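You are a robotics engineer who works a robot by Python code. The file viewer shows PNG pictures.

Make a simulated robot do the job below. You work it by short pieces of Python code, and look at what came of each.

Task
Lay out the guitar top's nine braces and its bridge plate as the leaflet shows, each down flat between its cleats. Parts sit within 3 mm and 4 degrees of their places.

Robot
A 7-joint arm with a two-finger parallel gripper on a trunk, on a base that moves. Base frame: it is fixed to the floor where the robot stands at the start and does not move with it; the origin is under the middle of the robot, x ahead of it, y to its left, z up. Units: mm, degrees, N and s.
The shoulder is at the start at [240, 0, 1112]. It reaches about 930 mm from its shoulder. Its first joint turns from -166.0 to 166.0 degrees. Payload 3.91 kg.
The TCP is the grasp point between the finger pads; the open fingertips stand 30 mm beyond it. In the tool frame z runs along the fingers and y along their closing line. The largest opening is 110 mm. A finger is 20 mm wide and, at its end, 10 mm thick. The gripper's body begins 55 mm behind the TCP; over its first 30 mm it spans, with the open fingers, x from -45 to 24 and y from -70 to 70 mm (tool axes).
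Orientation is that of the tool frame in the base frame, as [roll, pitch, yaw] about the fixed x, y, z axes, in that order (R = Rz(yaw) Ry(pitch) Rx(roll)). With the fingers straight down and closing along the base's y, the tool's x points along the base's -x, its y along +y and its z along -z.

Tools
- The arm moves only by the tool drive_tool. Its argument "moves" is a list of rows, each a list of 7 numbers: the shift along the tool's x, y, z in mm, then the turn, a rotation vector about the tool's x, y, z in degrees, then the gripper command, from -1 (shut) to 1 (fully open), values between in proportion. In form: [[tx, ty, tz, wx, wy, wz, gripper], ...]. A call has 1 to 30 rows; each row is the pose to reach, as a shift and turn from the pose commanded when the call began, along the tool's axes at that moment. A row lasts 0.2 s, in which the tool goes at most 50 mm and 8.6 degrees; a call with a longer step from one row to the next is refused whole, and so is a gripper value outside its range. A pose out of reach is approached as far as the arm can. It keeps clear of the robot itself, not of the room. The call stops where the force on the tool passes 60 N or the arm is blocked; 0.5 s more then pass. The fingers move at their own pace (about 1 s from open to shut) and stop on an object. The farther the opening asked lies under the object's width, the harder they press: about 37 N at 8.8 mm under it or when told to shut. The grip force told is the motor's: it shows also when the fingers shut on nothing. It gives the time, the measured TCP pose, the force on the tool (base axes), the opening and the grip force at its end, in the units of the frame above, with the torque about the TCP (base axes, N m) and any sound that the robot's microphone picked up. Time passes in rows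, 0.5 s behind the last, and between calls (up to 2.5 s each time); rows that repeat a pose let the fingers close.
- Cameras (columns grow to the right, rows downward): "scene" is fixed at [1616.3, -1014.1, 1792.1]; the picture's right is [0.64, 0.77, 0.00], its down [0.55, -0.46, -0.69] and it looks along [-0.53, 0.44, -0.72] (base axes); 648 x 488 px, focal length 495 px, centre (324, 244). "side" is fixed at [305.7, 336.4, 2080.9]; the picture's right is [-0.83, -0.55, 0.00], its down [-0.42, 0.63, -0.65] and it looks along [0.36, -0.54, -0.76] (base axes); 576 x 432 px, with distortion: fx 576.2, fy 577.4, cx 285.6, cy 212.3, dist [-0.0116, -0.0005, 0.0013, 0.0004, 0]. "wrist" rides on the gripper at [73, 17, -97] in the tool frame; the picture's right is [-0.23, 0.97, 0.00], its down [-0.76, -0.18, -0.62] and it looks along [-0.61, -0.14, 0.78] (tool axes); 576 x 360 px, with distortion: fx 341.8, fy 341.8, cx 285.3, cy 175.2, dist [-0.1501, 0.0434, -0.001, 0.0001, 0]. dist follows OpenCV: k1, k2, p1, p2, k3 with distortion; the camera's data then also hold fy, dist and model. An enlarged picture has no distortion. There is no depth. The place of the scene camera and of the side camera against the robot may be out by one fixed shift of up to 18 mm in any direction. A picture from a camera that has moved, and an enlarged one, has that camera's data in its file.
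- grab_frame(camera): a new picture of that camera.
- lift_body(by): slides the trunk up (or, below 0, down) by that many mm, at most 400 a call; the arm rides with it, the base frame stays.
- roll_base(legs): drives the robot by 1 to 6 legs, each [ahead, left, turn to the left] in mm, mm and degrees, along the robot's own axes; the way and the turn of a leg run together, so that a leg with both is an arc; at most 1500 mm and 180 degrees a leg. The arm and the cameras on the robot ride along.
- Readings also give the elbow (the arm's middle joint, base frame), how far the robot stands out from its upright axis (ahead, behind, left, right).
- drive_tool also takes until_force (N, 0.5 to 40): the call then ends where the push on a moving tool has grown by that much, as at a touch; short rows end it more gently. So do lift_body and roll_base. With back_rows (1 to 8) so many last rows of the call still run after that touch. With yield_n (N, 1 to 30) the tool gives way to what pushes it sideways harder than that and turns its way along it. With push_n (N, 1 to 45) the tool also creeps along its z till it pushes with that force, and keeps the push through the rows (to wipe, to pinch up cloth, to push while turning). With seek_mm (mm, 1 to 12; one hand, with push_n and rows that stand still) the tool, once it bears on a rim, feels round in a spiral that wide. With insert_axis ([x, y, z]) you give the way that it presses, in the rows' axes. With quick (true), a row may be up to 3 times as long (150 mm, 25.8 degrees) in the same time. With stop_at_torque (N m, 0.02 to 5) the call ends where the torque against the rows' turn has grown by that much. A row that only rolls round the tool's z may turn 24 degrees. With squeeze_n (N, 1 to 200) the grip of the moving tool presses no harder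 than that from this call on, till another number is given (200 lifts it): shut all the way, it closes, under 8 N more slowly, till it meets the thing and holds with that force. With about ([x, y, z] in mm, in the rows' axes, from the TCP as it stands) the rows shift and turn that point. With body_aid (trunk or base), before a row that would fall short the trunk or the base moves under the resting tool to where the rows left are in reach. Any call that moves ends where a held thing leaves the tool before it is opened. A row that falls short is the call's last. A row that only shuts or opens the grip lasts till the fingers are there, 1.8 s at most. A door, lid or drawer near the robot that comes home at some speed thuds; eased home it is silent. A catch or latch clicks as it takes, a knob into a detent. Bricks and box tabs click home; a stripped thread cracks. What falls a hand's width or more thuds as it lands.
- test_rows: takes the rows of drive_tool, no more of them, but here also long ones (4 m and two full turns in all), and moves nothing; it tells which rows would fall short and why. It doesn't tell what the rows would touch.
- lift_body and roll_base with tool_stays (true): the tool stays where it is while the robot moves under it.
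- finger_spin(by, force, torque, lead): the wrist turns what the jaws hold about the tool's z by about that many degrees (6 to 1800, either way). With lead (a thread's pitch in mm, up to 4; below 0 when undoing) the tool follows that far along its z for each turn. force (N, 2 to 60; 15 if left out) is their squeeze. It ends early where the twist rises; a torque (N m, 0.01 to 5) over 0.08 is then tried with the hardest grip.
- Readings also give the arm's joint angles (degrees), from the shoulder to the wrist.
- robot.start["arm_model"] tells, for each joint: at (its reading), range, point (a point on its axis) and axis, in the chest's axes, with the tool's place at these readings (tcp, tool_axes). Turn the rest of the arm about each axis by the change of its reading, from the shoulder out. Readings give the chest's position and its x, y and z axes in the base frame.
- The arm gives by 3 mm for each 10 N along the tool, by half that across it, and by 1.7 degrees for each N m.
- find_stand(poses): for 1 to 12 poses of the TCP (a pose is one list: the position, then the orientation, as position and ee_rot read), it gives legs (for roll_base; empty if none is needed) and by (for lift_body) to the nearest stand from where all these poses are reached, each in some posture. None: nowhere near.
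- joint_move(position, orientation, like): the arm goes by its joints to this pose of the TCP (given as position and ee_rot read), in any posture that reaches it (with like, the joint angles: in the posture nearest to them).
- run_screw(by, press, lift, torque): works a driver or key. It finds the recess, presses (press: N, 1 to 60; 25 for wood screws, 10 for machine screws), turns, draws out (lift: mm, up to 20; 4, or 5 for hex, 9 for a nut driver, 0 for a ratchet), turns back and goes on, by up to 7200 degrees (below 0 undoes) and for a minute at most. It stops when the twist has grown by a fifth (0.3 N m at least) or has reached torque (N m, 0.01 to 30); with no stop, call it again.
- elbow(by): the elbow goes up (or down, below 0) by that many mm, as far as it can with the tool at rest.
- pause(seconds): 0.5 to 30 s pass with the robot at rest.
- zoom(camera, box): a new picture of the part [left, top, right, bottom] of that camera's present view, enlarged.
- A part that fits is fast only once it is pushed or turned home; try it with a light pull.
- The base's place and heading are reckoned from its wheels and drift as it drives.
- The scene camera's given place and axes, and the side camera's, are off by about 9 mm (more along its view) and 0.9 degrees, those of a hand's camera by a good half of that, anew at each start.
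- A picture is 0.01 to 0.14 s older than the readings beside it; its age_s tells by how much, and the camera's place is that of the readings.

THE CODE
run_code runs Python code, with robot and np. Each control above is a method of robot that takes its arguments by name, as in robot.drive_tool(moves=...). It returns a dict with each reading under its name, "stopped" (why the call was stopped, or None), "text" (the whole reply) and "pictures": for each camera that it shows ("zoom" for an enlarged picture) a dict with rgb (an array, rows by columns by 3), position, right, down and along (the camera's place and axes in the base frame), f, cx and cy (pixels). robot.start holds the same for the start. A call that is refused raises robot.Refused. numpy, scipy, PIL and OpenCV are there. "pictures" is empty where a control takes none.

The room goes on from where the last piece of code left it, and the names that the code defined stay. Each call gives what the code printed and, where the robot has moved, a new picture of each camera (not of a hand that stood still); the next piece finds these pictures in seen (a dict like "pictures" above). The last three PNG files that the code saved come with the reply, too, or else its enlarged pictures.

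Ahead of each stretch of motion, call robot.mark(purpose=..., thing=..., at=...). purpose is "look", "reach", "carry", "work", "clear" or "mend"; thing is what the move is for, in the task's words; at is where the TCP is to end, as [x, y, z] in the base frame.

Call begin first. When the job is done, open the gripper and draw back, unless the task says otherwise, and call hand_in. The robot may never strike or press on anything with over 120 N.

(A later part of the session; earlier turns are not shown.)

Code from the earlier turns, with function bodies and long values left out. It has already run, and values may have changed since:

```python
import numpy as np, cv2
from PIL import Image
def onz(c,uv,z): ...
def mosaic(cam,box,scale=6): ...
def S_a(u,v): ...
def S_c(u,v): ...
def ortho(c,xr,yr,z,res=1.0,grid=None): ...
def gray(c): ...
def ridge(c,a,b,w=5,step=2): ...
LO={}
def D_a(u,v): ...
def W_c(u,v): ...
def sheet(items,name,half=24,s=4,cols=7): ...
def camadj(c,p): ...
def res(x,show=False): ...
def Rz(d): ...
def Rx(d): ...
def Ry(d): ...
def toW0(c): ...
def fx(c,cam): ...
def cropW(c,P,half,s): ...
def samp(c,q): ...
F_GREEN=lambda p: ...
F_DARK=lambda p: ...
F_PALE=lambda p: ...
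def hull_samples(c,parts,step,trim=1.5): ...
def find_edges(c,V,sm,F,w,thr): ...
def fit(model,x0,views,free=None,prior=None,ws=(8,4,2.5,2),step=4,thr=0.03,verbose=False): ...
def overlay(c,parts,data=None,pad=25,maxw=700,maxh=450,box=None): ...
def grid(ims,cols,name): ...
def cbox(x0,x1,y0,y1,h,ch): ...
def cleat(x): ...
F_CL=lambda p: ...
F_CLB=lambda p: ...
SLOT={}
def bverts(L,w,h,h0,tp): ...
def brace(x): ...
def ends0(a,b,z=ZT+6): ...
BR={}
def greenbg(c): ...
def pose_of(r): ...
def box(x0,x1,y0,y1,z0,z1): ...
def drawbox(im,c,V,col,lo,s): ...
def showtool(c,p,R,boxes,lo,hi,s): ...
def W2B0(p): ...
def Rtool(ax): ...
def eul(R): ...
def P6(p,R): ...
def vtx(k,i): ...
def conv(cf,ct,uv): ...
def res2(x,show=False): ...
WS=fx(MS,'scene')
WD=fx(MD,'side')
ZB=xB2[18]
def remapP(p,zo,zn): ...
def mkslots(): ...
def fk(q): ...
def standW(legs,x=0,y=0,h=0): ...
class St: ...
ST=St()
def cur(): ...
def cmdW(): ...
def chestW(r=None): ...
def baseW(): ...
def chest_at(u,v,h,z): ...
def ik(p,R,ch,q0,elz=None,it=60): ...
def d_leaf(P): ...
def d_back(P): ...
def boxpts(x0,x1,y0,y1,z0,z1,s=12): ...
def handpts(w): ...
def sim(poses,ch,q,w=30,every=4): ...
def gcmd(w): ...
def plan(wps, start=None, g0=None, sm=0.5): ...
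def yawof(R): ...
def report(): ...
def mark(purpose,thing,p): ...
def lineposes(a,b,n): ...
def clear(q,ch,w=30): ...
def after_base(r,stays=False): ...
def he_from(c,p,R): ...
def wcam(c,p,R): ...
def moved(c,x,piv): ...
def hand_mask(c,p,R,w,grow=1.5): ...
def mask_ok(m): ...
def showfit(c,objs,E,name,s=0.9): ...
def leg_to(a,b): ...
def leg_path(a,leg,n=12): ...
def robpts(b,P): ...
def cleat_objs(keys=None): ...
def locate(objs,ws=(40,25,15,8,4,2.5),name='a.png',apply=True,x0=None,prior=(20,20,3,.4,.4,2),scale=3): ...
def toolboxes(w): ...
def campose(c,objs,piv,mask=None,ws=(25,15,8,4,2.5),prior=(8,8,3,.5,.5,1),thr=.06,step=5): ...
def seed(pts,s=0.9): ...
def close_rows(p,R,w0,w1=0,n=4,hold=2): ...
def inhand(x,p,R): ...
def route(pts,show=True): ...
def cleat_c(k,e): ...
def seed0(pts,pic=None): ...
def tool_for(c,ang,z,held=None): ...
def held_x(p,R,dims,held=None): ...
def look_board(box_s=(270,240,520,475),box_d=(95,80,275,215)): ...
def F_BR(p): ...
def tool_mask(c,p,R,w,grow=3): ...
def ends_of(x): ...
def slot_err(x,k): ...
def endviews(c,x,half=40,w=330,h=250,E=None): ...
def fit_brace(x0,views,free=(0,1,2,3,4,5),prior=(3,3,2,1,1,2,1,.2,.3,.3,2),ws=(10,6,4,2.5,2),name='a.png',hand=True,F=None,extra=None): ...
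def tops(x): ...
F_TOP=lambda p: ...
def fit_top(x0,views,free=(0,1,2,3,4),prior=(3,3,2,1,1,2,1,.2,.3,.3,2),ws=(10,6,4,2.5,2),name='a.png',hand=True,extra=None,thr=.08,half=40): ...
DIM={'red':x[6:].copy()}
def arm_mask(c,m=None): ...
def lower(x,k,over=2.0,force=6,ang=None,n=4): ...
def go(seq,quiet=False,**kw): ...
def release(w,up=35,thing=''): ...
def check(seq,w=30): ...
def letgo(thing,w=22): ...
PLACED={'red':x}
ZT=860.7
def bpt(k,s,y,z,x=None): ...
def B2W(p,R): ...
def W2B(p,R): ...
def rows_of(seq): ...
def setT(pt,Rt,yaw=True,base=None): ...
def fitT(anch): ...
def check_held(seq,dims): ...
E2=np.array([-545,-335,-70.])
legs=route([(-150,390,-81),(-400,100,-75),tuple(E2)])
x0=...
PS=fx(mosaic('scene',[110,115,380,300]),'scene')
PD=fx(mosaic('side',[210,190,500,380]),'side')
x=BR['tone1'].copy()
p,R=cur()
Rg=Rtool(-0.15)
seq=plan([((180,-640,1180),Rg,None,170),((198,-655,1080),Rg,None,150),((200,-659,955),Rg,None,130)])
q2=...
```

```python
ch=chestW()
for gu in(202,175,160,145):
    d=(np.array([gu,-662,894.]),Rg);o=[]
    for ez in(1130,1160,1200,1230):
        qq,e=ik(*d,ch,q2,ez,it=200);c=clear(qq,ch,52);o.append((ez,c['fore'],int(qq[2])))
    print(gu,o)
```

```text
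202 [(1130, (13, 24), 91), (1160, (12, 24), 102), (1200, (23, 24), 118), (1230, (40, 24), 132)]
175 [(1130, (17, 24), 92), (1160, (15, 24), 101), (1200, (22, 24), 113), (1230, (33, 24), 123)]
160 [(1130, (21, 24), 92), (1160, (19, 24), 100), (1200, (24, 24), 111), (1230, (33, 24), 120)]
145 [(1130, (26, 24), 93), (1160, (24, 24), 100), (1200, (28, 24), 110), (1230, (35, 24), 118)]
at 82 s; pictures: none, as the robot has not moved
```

```python
mark('reach','cross brace',[202,-661,894])
r=go(plan([((180,-638,1180),Rg,None,170),((198,-652,1080),Rg,None,150),((201,-655,972),Rg,None,130)]))
if not r['stopped']:
    r=robot.elbow(by=110);ST.r=r;report()
ch=chestW();qn=np.array(ST.r['joint angles']);q2=sim(lineposes(cmdW(),(np.array([202,-661,894.]),Rg),2),ch,qn,52,every=1)
ST.last=dict(M=mosaic('wrist',[0,0,576,270],scale=3));p,R=cur()
cc=locate([(brace(BR[k]),F_GREEN) for k in('cross','f4')],ws=(15,8,4,2.5),apply=False,prior=(2,2,.5,.1,.1,.3))
GS=fx(mosaic('scene',[70,100,200,260]),'scene');p,R=ST.last['p'],ST.last['R'];print(p.round(1),cmdW()[0].round(1))
Image.fromarray(showtool(GS,p,R,toolboxes(52),(0,0),(780,960),1)).save('b.png')
```

```text
t 85.4 stopped None | W [ 200.1 -653.5  971.2] yaw -0.27 z-axis [0.2 0.1] | err [-0.9  1.5 -0.8] [ 0.1  -0.2  -0.12]
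  F [0.1, -0.5, -0.5] T [0.05, 0.02, 0.05] w 51.8 gf 0.0 q [-89.8, 91.2, 90.1, 58.0, 89.2, 90.4, -37.4] elbowW [-101. -464. 1173.] chest z 1166.0 base [-539.4 -327.9  -69.6]
  >> joints allow a turn about the tool's z of: [210.0, -130.0]
t 87.0 stopped None | W [ 200.2 -654.4  972.5] yaw -0.27 z-axis [-0.  -0.1] | err [-0.8  0.6  0.5] [-0.1   0.   -0.12]
  F [0.2, -0.1, 0.2] T [0.0, 0.0, -0.04] w 51.8 gf 0.1 q [-81.0, 112.0, 134.3, 57.6, 45.0, 69.7, -28.2] elbowW [-115. -517. 1278.] chest z 1166.2 base [-539.4 -327.9  -69.6]
[ 202. -658.  933.] [-81. 109. 136.  58.  46.  66. -29.] 0.0 {'upper': (196, 119), 'fore': (58, 28), 'hand': (91, 16), 'elbow': array([-106., -513., 1261.])}
[ 202. -661.  894.] [-79. 105. 137.  57.  47.  64. -30.] 0.0 {'upper': (179, 119), 'fore': (44, 25), 'hand': (109, 13), 'elbow': array([-100., -518., 1237.])}
seen-read: dp [ 0.34 -0.57 -1.03] dr [-0.18  0.02  0.01] n 350 med 0.08
[ 200.5 -655.   971.5] [ 201. -655.  972.]
at 87 s; pictures: scene, wrist, side, a.png, b.png
```

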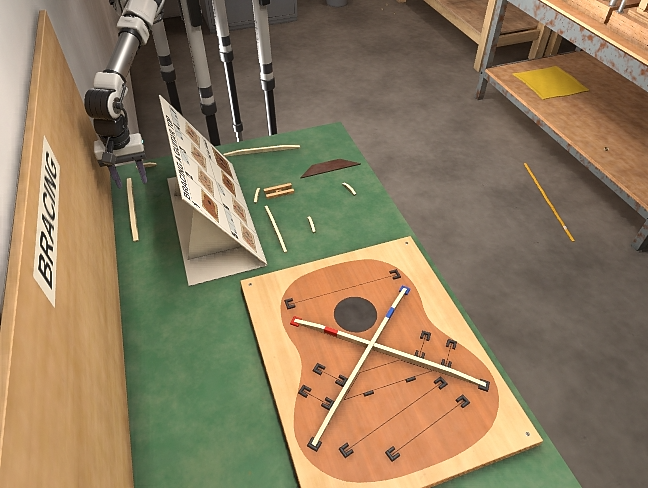

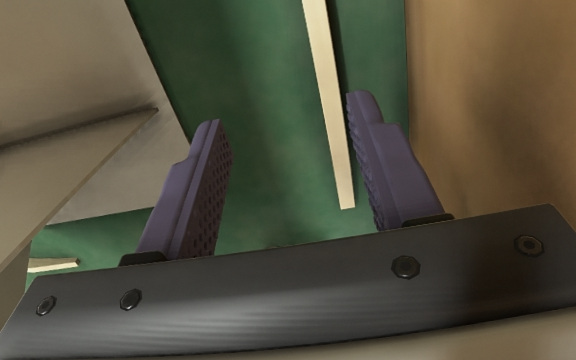

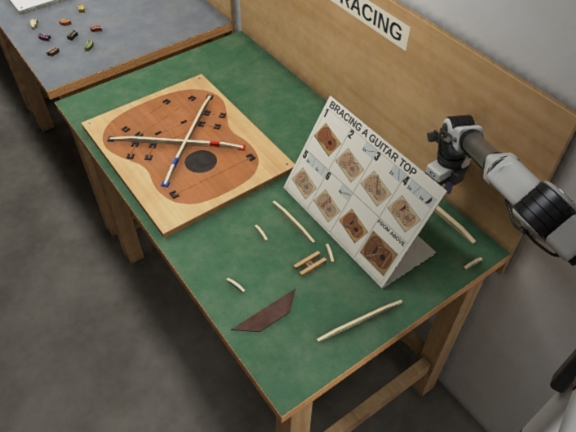

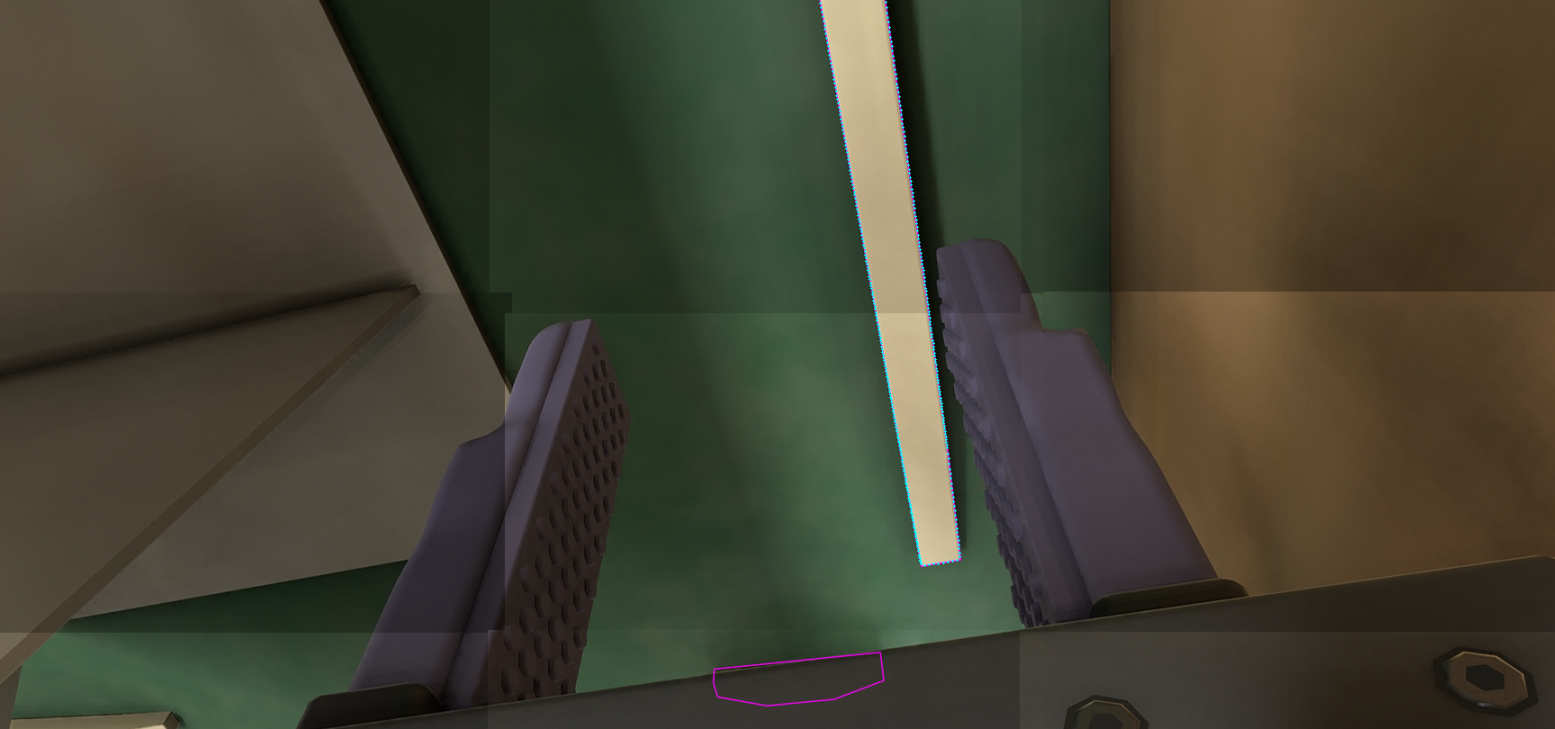

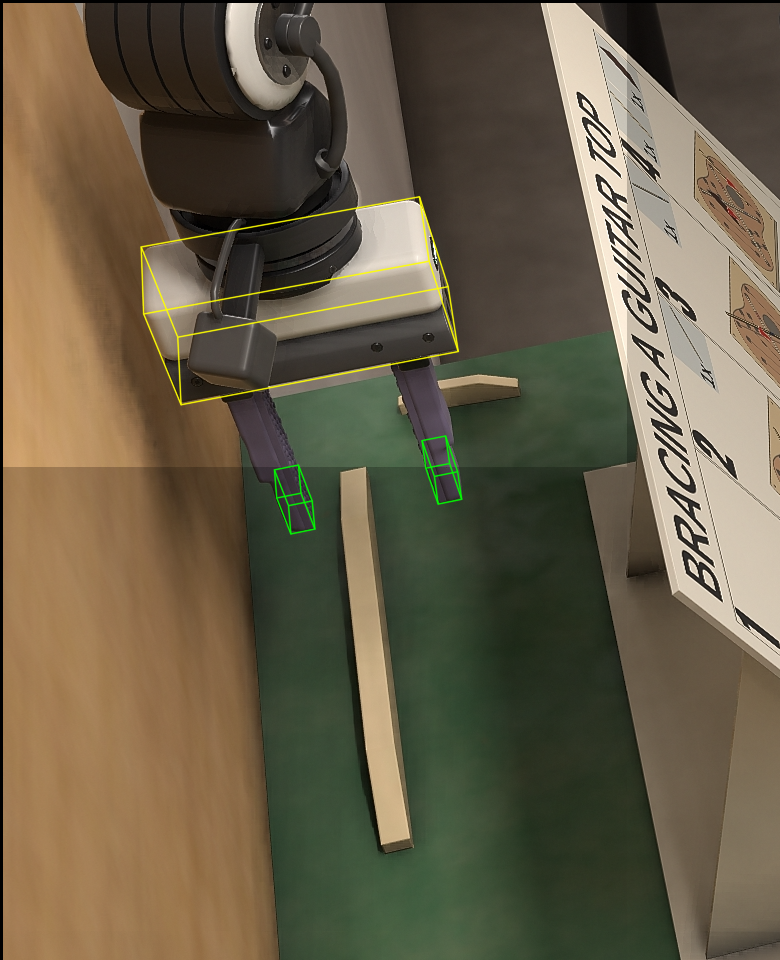

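```python
pg=np.array([202.8,-662.5,894.8])
r=go(plan([(pg+[0,0,25],Rg,None,90),(pg,Rg,None,70)],sm=.4)+close_rows(pg,Rg,52,0,4,2))
print(clear(np.array(ST.r['joint angles']),chestW(),12))
GS=fx(mosaic('scene',[100,150,200,260]),'scene');x=BR['cross'].copy();x[1]=-662.5
x=fit_top(x,[GS],free=(0,1,3),ws=(8,4,2));HELD=inhand(x,*cmdW());print(HELD[0].round(2));DIM['cross']=x[6:].copy()
```

```text
t 91.1 stopped None | W [ 201.2 -662.4  894.4] yaw -0.37 z-axis [ 0.1 -0.1] | err [-1.6  0.1 -0.4] [-0.1  -0.1  -0.22]
  F [0.0, -1.1, 0.2] T [0.02, 0.07, -0.03] w 10.8 gf 37.3 q [-82.1, 101.1, 126.5, 55.1, 58.0, 68.3, -32.2] elbowW [-100. -508. 1213.] chest z 1165.6 base [-539.4 -327.9  -69.6]
  >> mean force: [0.01, 0.09, -0.14]
  >> joints allow a turn about the tool's z of: [200.0, -140.0]
{'upper': (168, 119), 'fore': (34, 22), 'hand': (112, 10), 'elbow': array([ -99., -505., 1214.])}
fit [ 203.06 -662.66  860.7    -0.61    0.      0.    262.82   11.95   15.95    6.     50.38] 0.09 [99] [0.08 0.07 0.05]
[ 0.26  0.16 34.1 ]
at 91 s; pictures: scene, wrist, side, a.png
```

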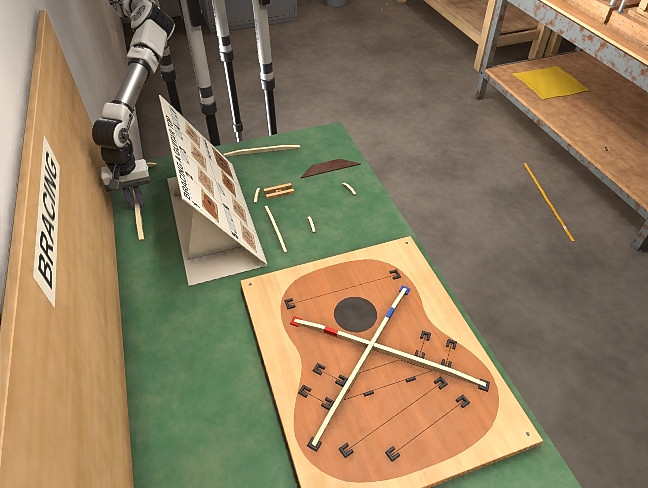

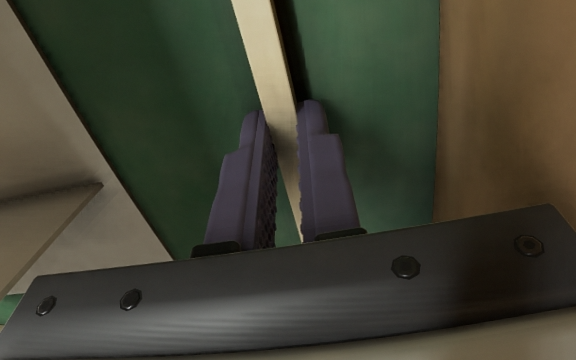

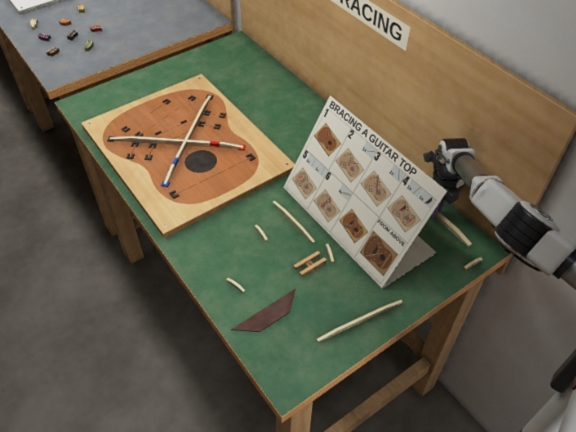

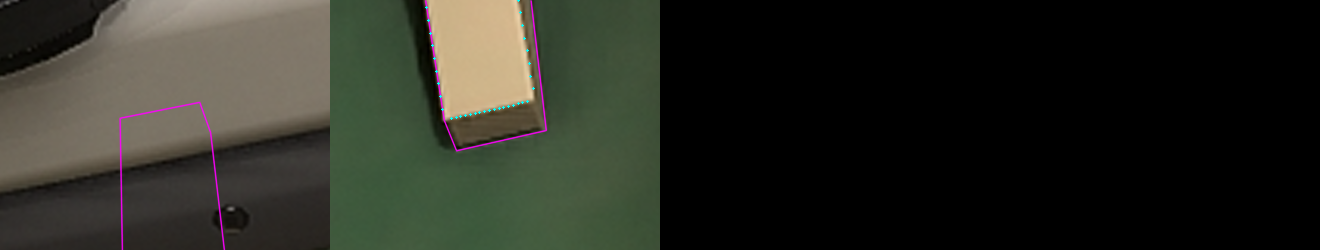

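```python
slot=SLOT['cross'];mark('carry','cross brace',[slot['c'][0],slot['c'][1],ZB+34])
seq=plan([((200,-655,990),Rg,None,180),((130,-635,1120),Rg,None,220),((70,-610,1200),Rg,None,220)],sm=.4)
check(seq,12);check_held(seq,DIM['cross'])
r=go(seq)
legs=route([(-400,100,-75),(-150,385,-81),(520,368,-91)])
```

```text
rows 11 clear {'upper': [174, 119], 'fore': [37, 24], 'hand': [54, 13]} ik err 0.0 q end [-112.  124.   90.   85.   56.   93.  -44.] q range [-112.  102.   90.   57.   50.   69.  -44.] [-83. 124. 126.  85.  58.  93. -33.] | every row is in reach
held part: leaflet 78 back board 58
t 93.8 stopped None | W [  71.1 -608.6 1201.8] yaw -0.37 z-axis [ 0.1 -0.1] | err [1.1 1.4 1.8] [-0.1  -0.1  -0.22]
  F [0.0, 0.7, 0.4] T [-0.02, -0.02, 0.02] w 10.8 gf 37.4 q [-109.1, 110.9, 76.3, 84.2, 69.9, 104.8, -49.4] elbowW [-176. -371. 1303.] chest z 1165.3 base [-539.4 -327.9  -69.6]
  >> joints allow a turn about the tool's z of: [220.0, 0.0]
[-365.3  263.1   -5.4] leg clearance 102 min v -306.0 hand [ 122. -422. 1202.] [ 181. -237. 1202.] hand min v -590.0
[-226.9  303.9   -6. ] leg clearance 72 min v 115.0 hand [ 284. -121. 1202.] [ 393.  -11. 1202.] hand min v -225.0
[ 63.8 668.  -10. ] leg clearance 90 min v 368.0 hand [ 692.  -51. 1202.] [ 986. -116. 1202.] hand min v -116.0
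at 94 s; pictures: scene, wrist, side
```

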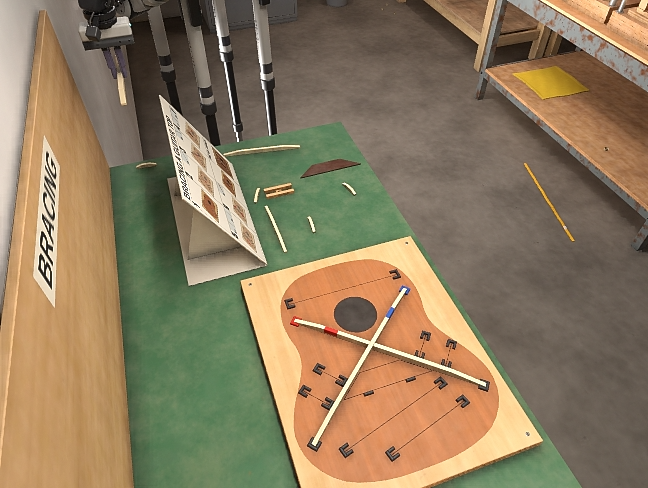

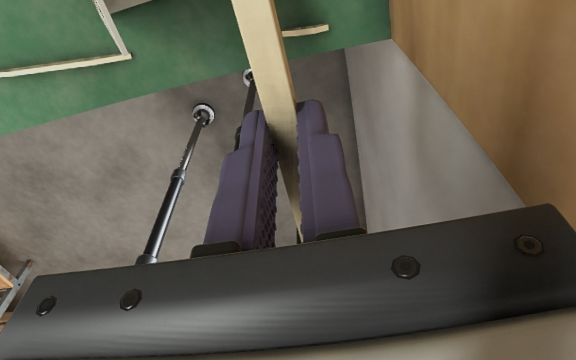

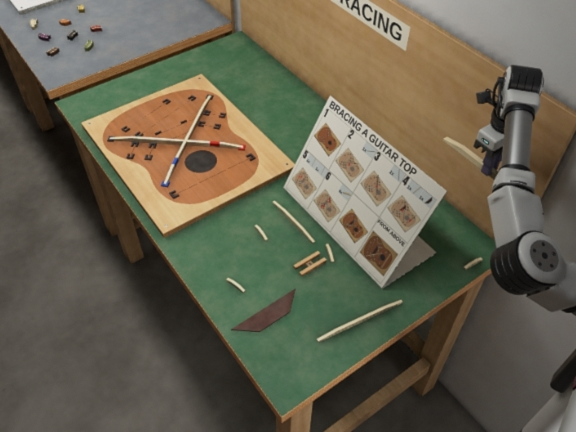

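```python
after_base(robot.roll_base(legs=legs))
ST.last=dict(M=mosaic('wrist',[0,0,576,270],scale=3));p,R=cur()
showfit(wcam(ST.last['M'],p,R),cleat_objs(),None,'a.png')
```

```text
t 105.2 stopped None | W [ 975.8 -162.3 1200.6] yaw -23.97 z-axis [0. 0.] | err [0. 0. 0.] [0. 0. 0.]
  F [-1.0, 0.4, 0.2] T [0.0, -0.01, 0.01] w 10.8 gf 36.8 q [-107.6, 106.3, 71.6, 84.0, 74.7, 109.3, -50.8] elbowW [ 860.  155. 1276.] chest z 1166.0 base [525.9 337.  -92.9]
at 105 s; pictures: scene, wrist, side, a.png
```

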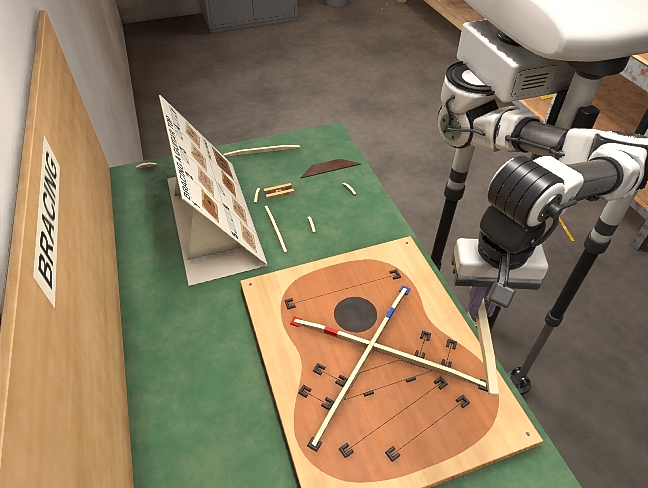

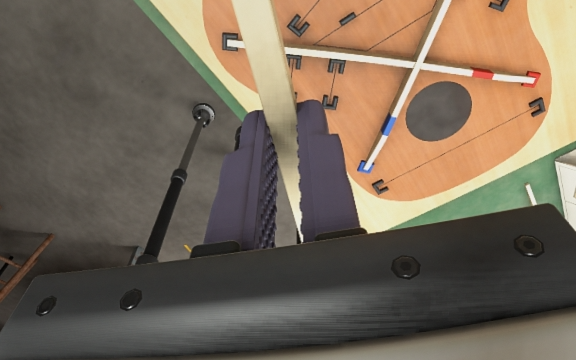

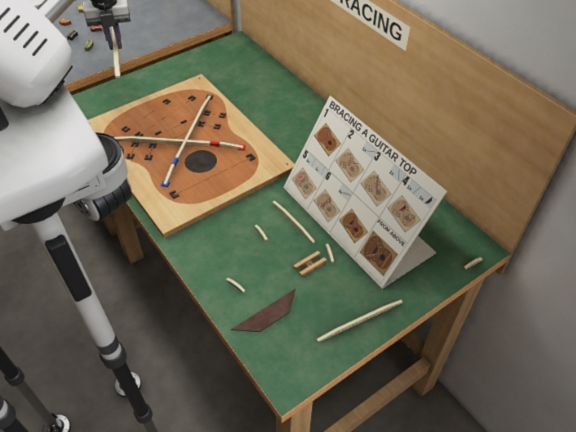

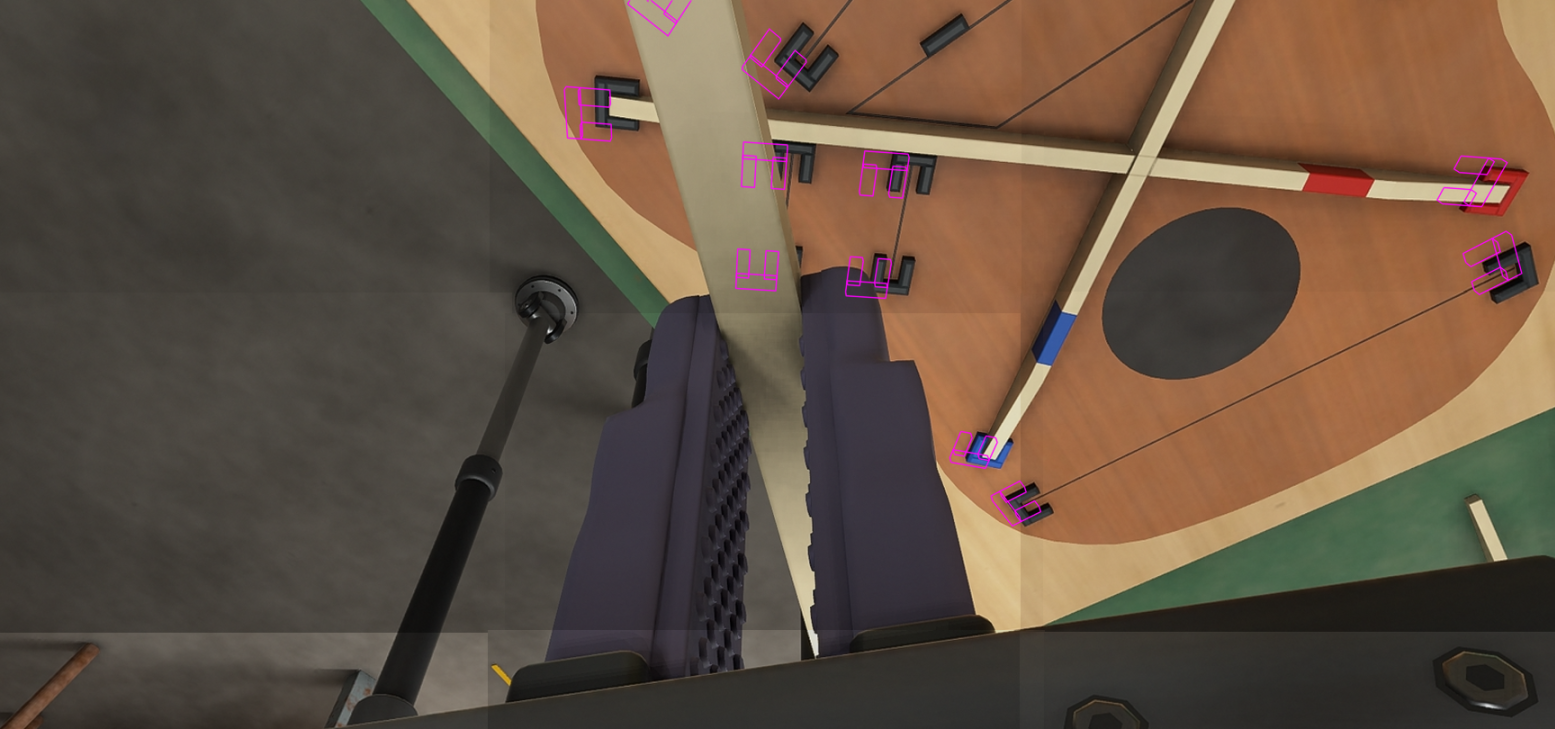

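```python
x0=seed([(cleat_c('red',1),(617,103)),(cleat_c('tone1',0),(806,60)),(cleat_c('cross',1),(1025,504)),(cleat_c('cross',0),(1510,272)),(cleat_c('red',0),(1495,192)),(cleat_c('blue',0),(989,450))])
cc=locate(cleat_objs(['cross','tone1','fA'])+[(tops(PLACED[k]),F_TOP) for k in PLACED],ws=(6,4,2.5),x0=x0,name='b.png')
print(baseW().round(1),(chestW()[0]+chestW()[1]@[100,0,0]).round(0));ANCH=[(pose_of(ST.r)[0],ST.last['p'])]
ph,Rh=tool_for(slot['c'],slot['ang']-180,ZB+12)
seq=plan([(ph+[12,0,50],Rh,None,230),(ph,Rh,None,100)]);check(seq,12);check_held(seq,DIM['cross'])
```

```text
seed [ 8.32 14.53  1.66 -0.07  0.22  1.49] 0.8
seen-read: dp [ 6.18 14.25 -0.7 ] dr [-0.15  0.03  1.34] n 1144 med 0.17
[520.5 340.6 -91.5] [ 516.  101. 1166.]
rows 14 clear {'upper': [504, 734], 'fore': [249, 448], 'hand': [150, 389]} ik err 0.0 q end [-91.  86.  94. 129.  96.  90. -41.] q range [-109.   86.   71.   86.   74.   90.  -51.] [-91. 106.  94. 129.  96. 109. -40.] | every row is in reach
held part: leaflet 133 back board 352
at 105 s; pictures: scene, wrist, side, b.png
```

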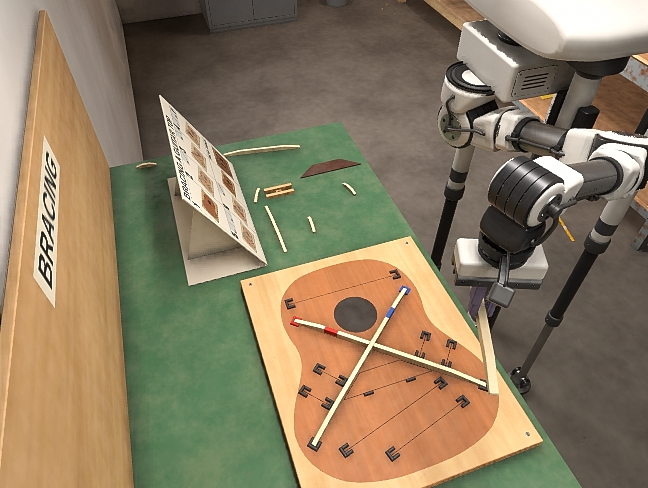

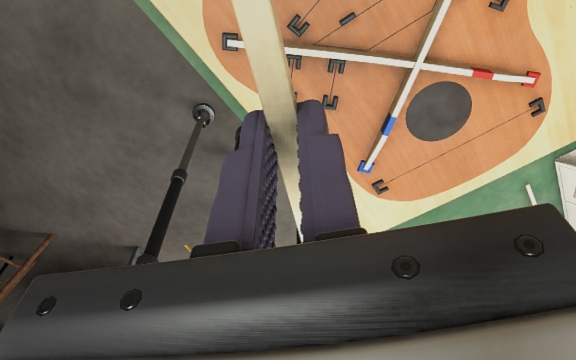

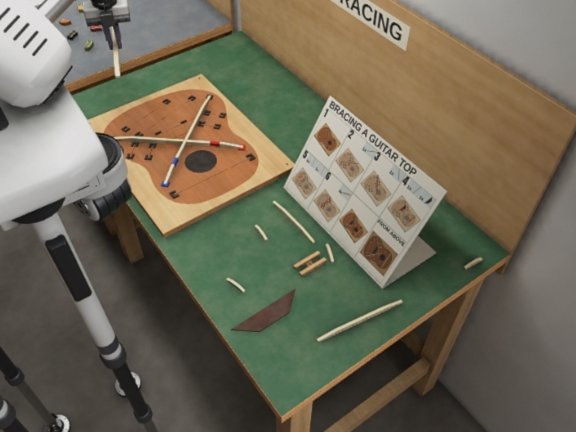

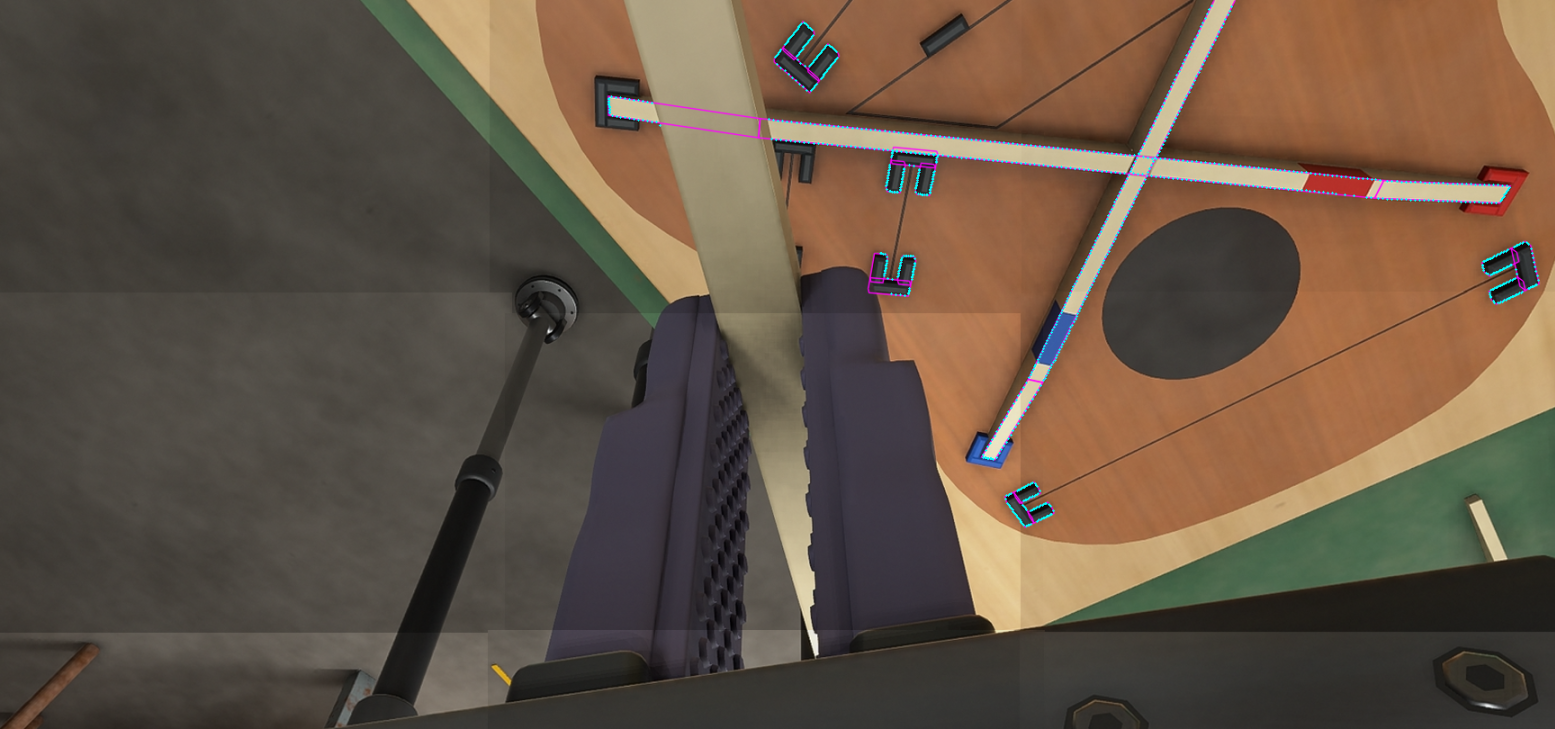

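```python
mark('carry','cross brace',ph-[0,0,12])
r=go(seq)
VS,VD=look_board((270,230,520,475),(95,80,275,215))
x=fit_top(held_x(*cmdW(),DIM['cross']),[VS,VD],free=(0,1,2,3,4,6));slot_err(x,'cross')
```

```text
t 108.3 stopped None | W [ 666.7 -236.3  927.3] yaw -89.73 z-axis [ 0.1 -0.1] | err [-0.8  1.1  0.4] [-0.1  -0.1  -0.14]
  F [0.0, -0.4, -0.4] T [0.01, -0.01, 0.01] w 10.8 gf 37.3 q [-90.1, 90.1, 95.2, 129.1, 93.5, 85.8, -41.2] elbowW [ 881.   59. 1161.] chest z 1163.6 base [520.8 340.5 -91.5]
  >> joints allow a turn about the tool's z of: [210.0, -130.0]
fit [ 667.66 -234.85  892.77  -90.08   -0.21    0.    262.38   11.95   15.95    6.     50.38] 0.24 [287, 217] [0.02 0.03 0.03 0.01 0.02 0.07]
  cross: along 2.83  across ends -0.29 -0.41  height ends 12.43 11.47  roll 0.0  L 262.38 of 263.35
at 108 s; pictures: scene, wrist, side, a.png
```

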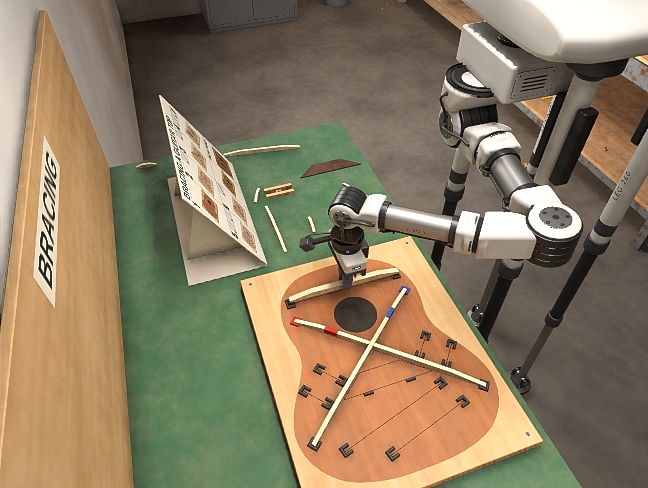

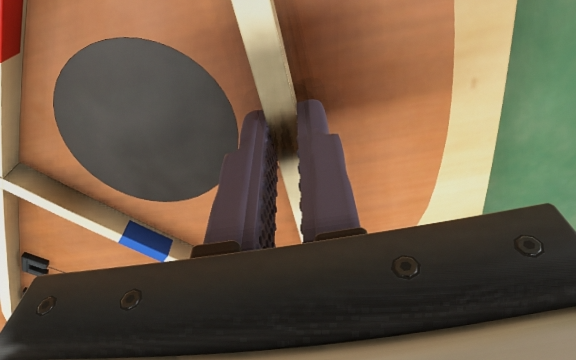

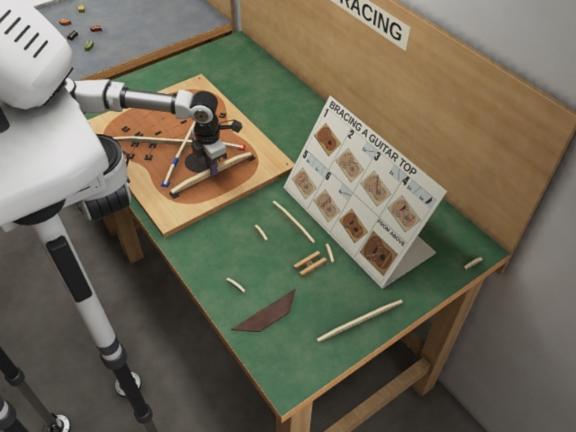

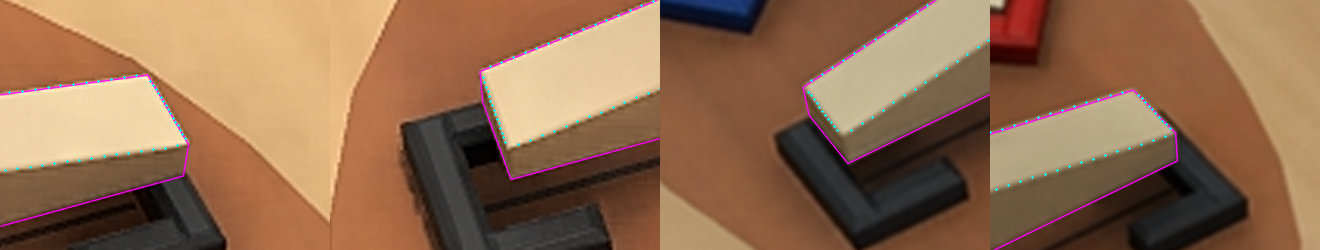

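```python
def lower(x,k,over=2.5,force=7,hs=(9,7,4,1.5),tgt=None):
    s=tgt or SLOT[k];p,R=cmdW();dy=(s['ang']-x[3]+90)%180-90;Rn=Rz(dy)@R;h=x[2]-ZB
    pn=np.array([*s['c'],x[2]])+Rz(dy)@(p-x[:3])
    return go([(pn+[0,0,z-h],Rn,ST.g) for z in [z for z in hs if z<h-1]+[-over/2,-over]],until_force=force)
DIM['cross']=x[6:].copy()
ANCH.append((ST.cmd[0].copy(),x[:3]-cmdW()[1]@HELD[0]))
r=lower(x,'cross')
VS,VD=look_board((270,230,520,475),(95,80,275,215))
x1=x.copy();x1[2]=ZB;x1[4]=0;x1[:2]=slot['c']
x=fit_top(x1,[VS,VD],ws=(10,6,4,2.5,2));slot_err(x,'cross')
```

```text
t 110.1 stopped stopped in row 6: the force on the tool changed by as much as was asked; the commanded pose now lies on the row's line, as far along as the tool got | W [ 667.6 -241.   918.4] yaw -89.83 z-axis [ 0.3 -0.5] | err [ 0.4 -0.7 -0. ] [-0.5  -0.3  -0.26]
  F [0.4, 1.6, 0.0] T [-0.08, 0.03, -0.04] w 10.8 gf 36.6 q [-89.6, 89.6, 96.6, 128.7, 95.0, 85.0, -41.4] elbowW [ 883.   58. 1158.] chest z 1163.6 base [520.8 340.5 -91.5]
  >> joints allow a turn about the tool's z of: [210.0, -130.0]
  >> stopped in row 6: the force on the tool changed by as much as was asked; the commanded pose now lies on the row's line, as far along as the tool got
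fit [ 667.37 -238.23  883.25  -90.02   -0.93    0.    262.38   11.95   15.95    6.     50.38] 0.22 [282, 216] [0.02 0.04 0.02 0.01 0.02]
  cross: along -0.55  across ends -0.14 0.03  height ends 4.56 0.29  roll 0.0  L 262.38 of 263.35
at 110 s; pictures: scene, wrist, side, a.png
```

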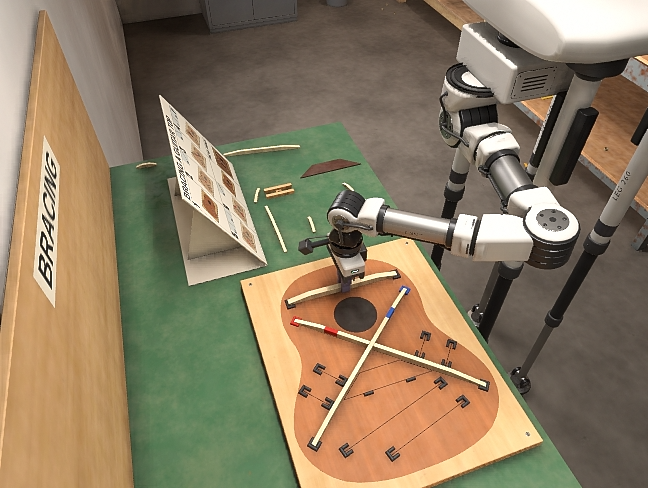

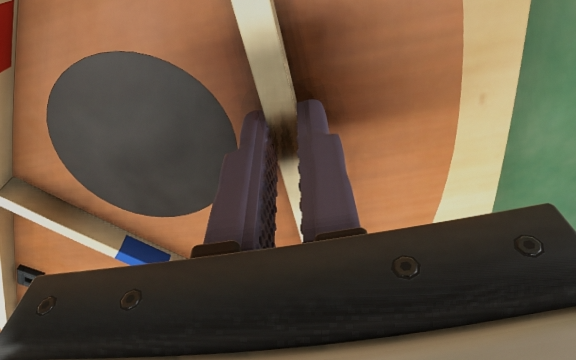

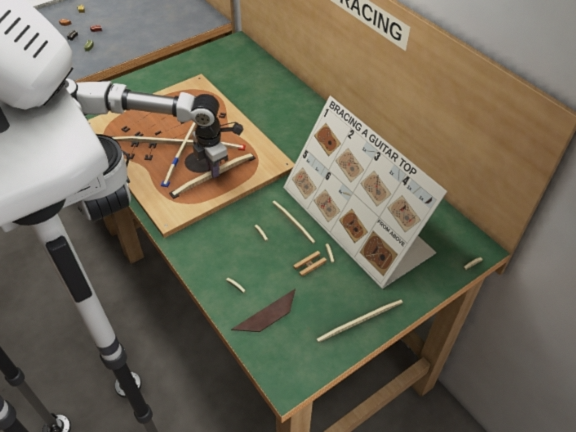

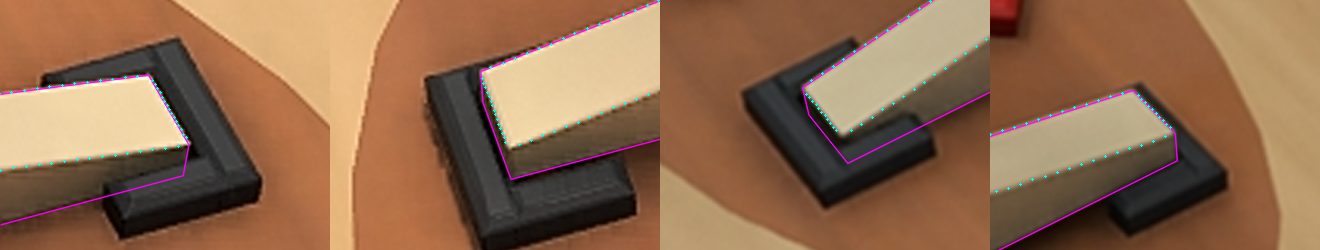

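```python
p,R=cmdW();mark('work','cross brace',p+[0,.9,-3])
r=go([(p+[0,.9,0],R,-1),(p+[0,1.,-1.5],R,-1),(p+[0,1.,-3],R,-1),(p+[0,1.,-5],R,-1)],until_force=8)
VS,VD=look_board((270,230,520,475),(95,80,275,215))
x=fit_top(x1,[VS,VD],ws=(10,6,4,2.5,2));slot_err(x,'cross')
```

```text
t 111.6 stopped stopped in row 4: the force on the tool changed by as much as was asked; the commanded pose now lies on the row's line, as far along as the tool got | W [ 667.5 -240.8  918. ] yaw -89.63 z-axis [ 0.1 -0.3] | err [ 0.4 -0.5 -0.4] [-0.3  -0.1  -0.07]
  F [0.0, 0.9, 0.9] T [-0.03, 0.02, 0.03] w 10.8 gf 37.4 q [-89.6, 89.5, 96.6, 128.6, 94.8, 84.9, -41.2] elbowW [ 883.   58. 1158.] chest z 1163.5 base [520.8 340.5 -91.5]
  >> joints allow a turn about the tool's z of: [210.0, -130.0]
  >> stopped in row 4: the force on the tool changed by as much as was asked; the commanded pose now lies on the row's line, as far along as the tool got
fit [ 667.23 -238.05  882.86  -90.04   -1.05    0.    262.38   11.95   15.95    6.     50.38] 0.25 [283, 224] [0.02 0.04 0.02 0.01 0.02]
  cross: along -0.38  across ends 0.05 0.11  height ends 4.44 -0.35  roll 0.0  L 262.38 of 263.35
at 112 s; pictures: scene, wrist, side, a.png
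```

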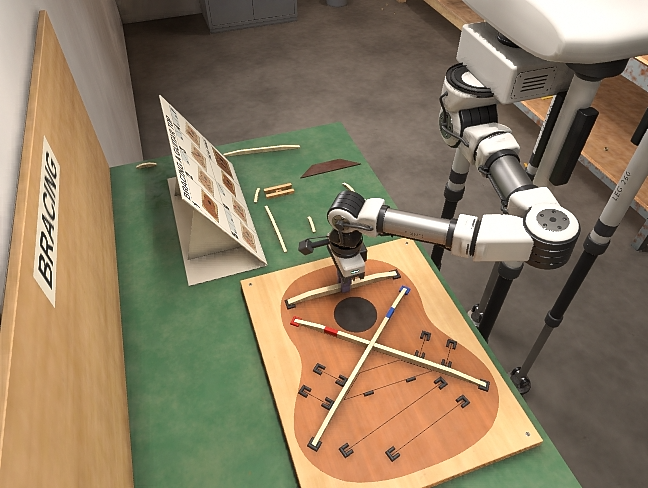

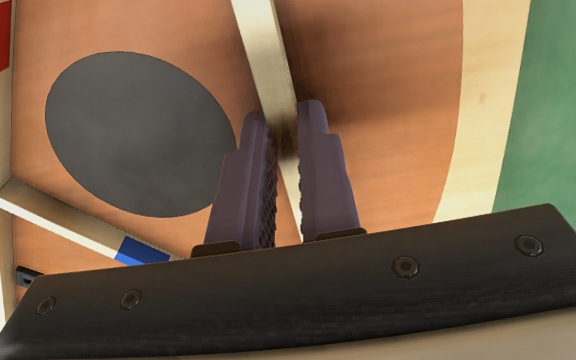

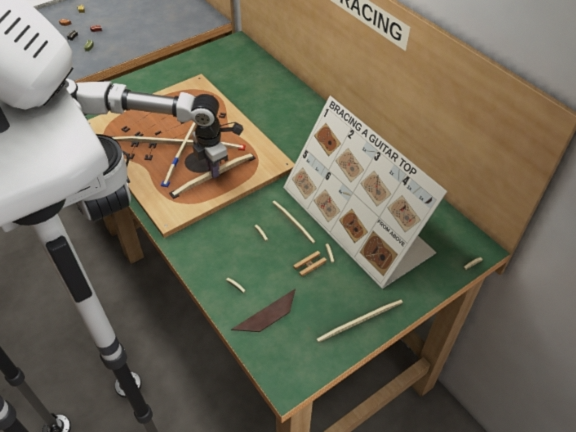

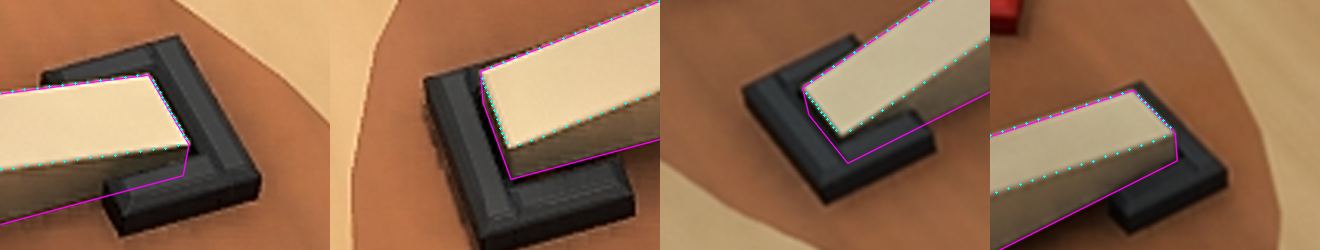

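```python
p,R=cmdW();piv=np.array([667.3,-107,ZB]);sh=np.array([0,1.5,0])
def tip(a,dz=0): return (piv+Rx(a)@(p-piv)+sh+[0,0,dz],Rx(a)@R,-1)
r=go([tip(0,.3),tip(0,.3),tip(.55),tip(1.1),tip(1.1,-1.2),tip(1.1,-2.4)],until_force=10)
VS,VD=look_board((270,230,520,475),(95,80,275,215))
x=fit_top(x1,[VS,VD],ws=(10,6,4,2.5,2));slot_err(x,'cross')
```

```text
t 113.0 stopped None | W [ 666.5 -239.8  915. ] yaw -89.63 z-axis [0.19 0.8 ] | err [-0.6 -0.4  1.6] [-0.3  -0.19 -0.07]
  F [-1.0, -3.9, 7.6] T [0.05, -0.02, -0.06] w 10.8 gf 36.9 q [-89.1, 89.6, 97.1, 128.0, 94.4, 85.3, -41.2] elbowW [ 881.   52. 1159.] chest z 1163.7 base [520.8 340.5 -91.5]
  >> joints allow a turn about the tool's z of: [210.0, -130.0]
fit [ 667.33 -236.9   880.43  -90.05   -0.01    0.    262.38   11.95   15.95    6.     50.38] 0.23 [286, 215] [0.02 0.04 0.02 0.01 0.02]
  cross: along 0.78  across ends -0.04 -0.01  height ends -0.37 -0.40  roll 0.0  L 262.38 of 263.35
at 113 s; pictures: scene, wrist, side, a.png
```

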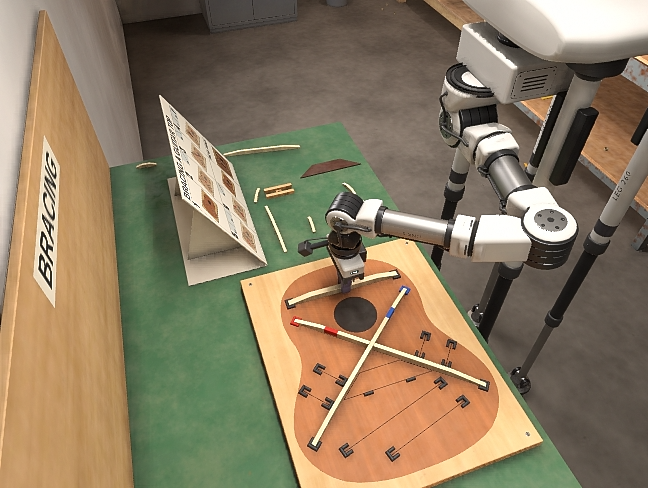

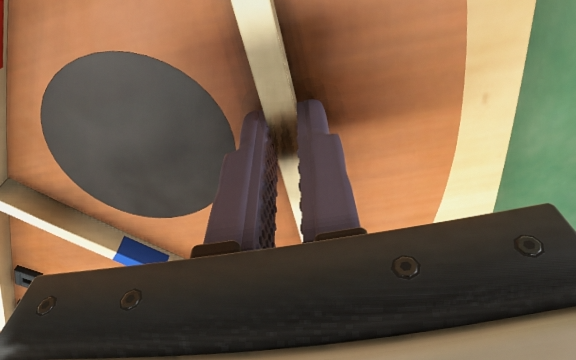

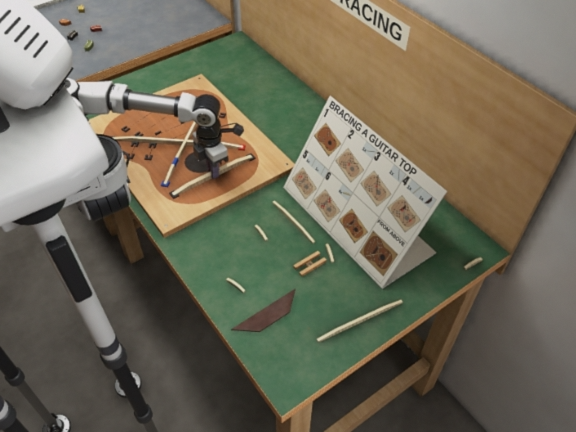

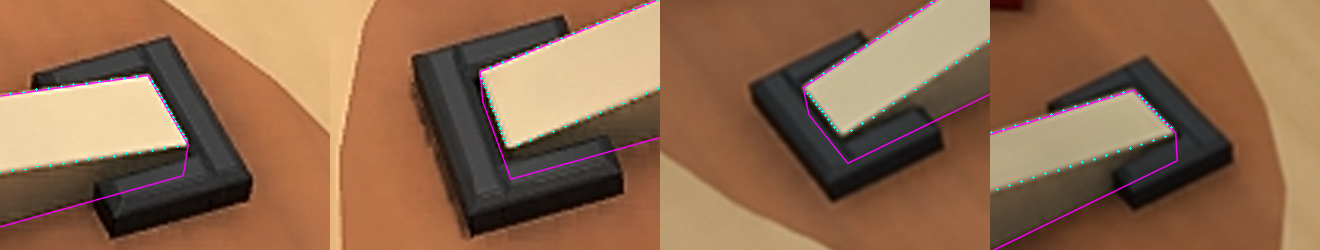

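```python
PLACED['cross']=x
def inter(a,b):
    A=np.array([a[1]-a[0],b[0]-b[1]]).T[:2];t=np.linalg.solve(A,(b[0]-a[0])[:2]);return a[0]+t[0]*(a[1]-a[0])
LW={k:(onz(WS,o['S'],ZB)) for k,o in LO.items()}
OUT=np.array([inter(LW['p41'],LW['p12']),inter(LW['p12'],LW['p23']),inter(LW['p23'],LW['p34']),inter(LW['p34'],LW['p41'])]);print(OUT.round(2))
def pverts(La,Lb,W,t): return np.array([(s*L/2,y,z) for z in(0,t) for L,y,s in((La,W/2,-1),(La,W/2,1),(Lb,-W/2,1),(Lb,-W/2,-1))],float)
def plate(x): return [pverts(*x[6:10])@(Rz(x[3])@Ry(x[4])@Rx(x[5])).T+x[:3]]
PS=fx(mosaic('scene',[215,135,380,260]),'scene');PD=fx(mosaic('side',[215,195,410,350]),'side')
xp=np.array([207.8,-113,ZT,-88.9,0,0,191.6,88.6,44.6,4])
xp,inf=fit(plate,xp,[(PS,F_GREEN),(PD,F_GREEN)],free=[0,1,2,3,6,7,8,9],ws=(6,4,2.5,2),thr=.1);print(xp.round(2),inf['med'],inf['n'],inf['sd'].round(2))
def bar(x): return [cbox(0,x[4],-x[3]/2,x[3]/2,x[5],1.5)@Rz(x[2]).T+[x[0],x[1],ZB]]
PCL=[]
for uv in(S_a(568,686),S_a(744,627)):
    P=onz(WS,uv*1.0,ZB+3);xb,inf=fit(bar,[P[0]-3,P[1],0,20,6,6],[(WS,F_CLB),(WD,F_CLB)],free=[0,1,3,4,5],step=2,ws=(6,4,2),thr=.05);print(xb.round(2),inf['med']);PCL.append(xb)
for k,(i,j) in(('red',(1,2)),('blue',(0,3))):
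    print(k,[(Rz(-PLACED[k][3])@(OUT[n]-PLACED[k][:3])).round(2)[:2] for n in(i,j)])
grid([overlay(PS,plate(xp),maxw=700,maxh=400),overlay(PD,plate(xp),maxw=700,maxh=400)],2,'a.png')
```

```text
[[ 874.7  -282.12  880.82]
 [ 874.79 -193.6   880.82]
 [ 918.39 -143.52  880.82]
 [ 918.22 -332.32  880.82]]
[ 208.25 -112.42  861.09  -89.1     0.      0.    190.84   88.33   44.59    3.78] 0.0764997793860415 [194, 246] [0.02 0.05 0.05 0.02 0.18 0.2  0.06 0.09]
[ 919.41 -282.72    0.     19.9     5.87    5.82] 0.04663062400638256
[ 919.45 -193.19    0.     19.78    5.95    5.8 ] 0.05008999691816694
red [array([33.1 , -5.17]), array([99.5 , -5.26])]
blue [array([33.27,  5.17]), array([99.7 ,  5.12])]
at 113 s; pictures: a.png
```

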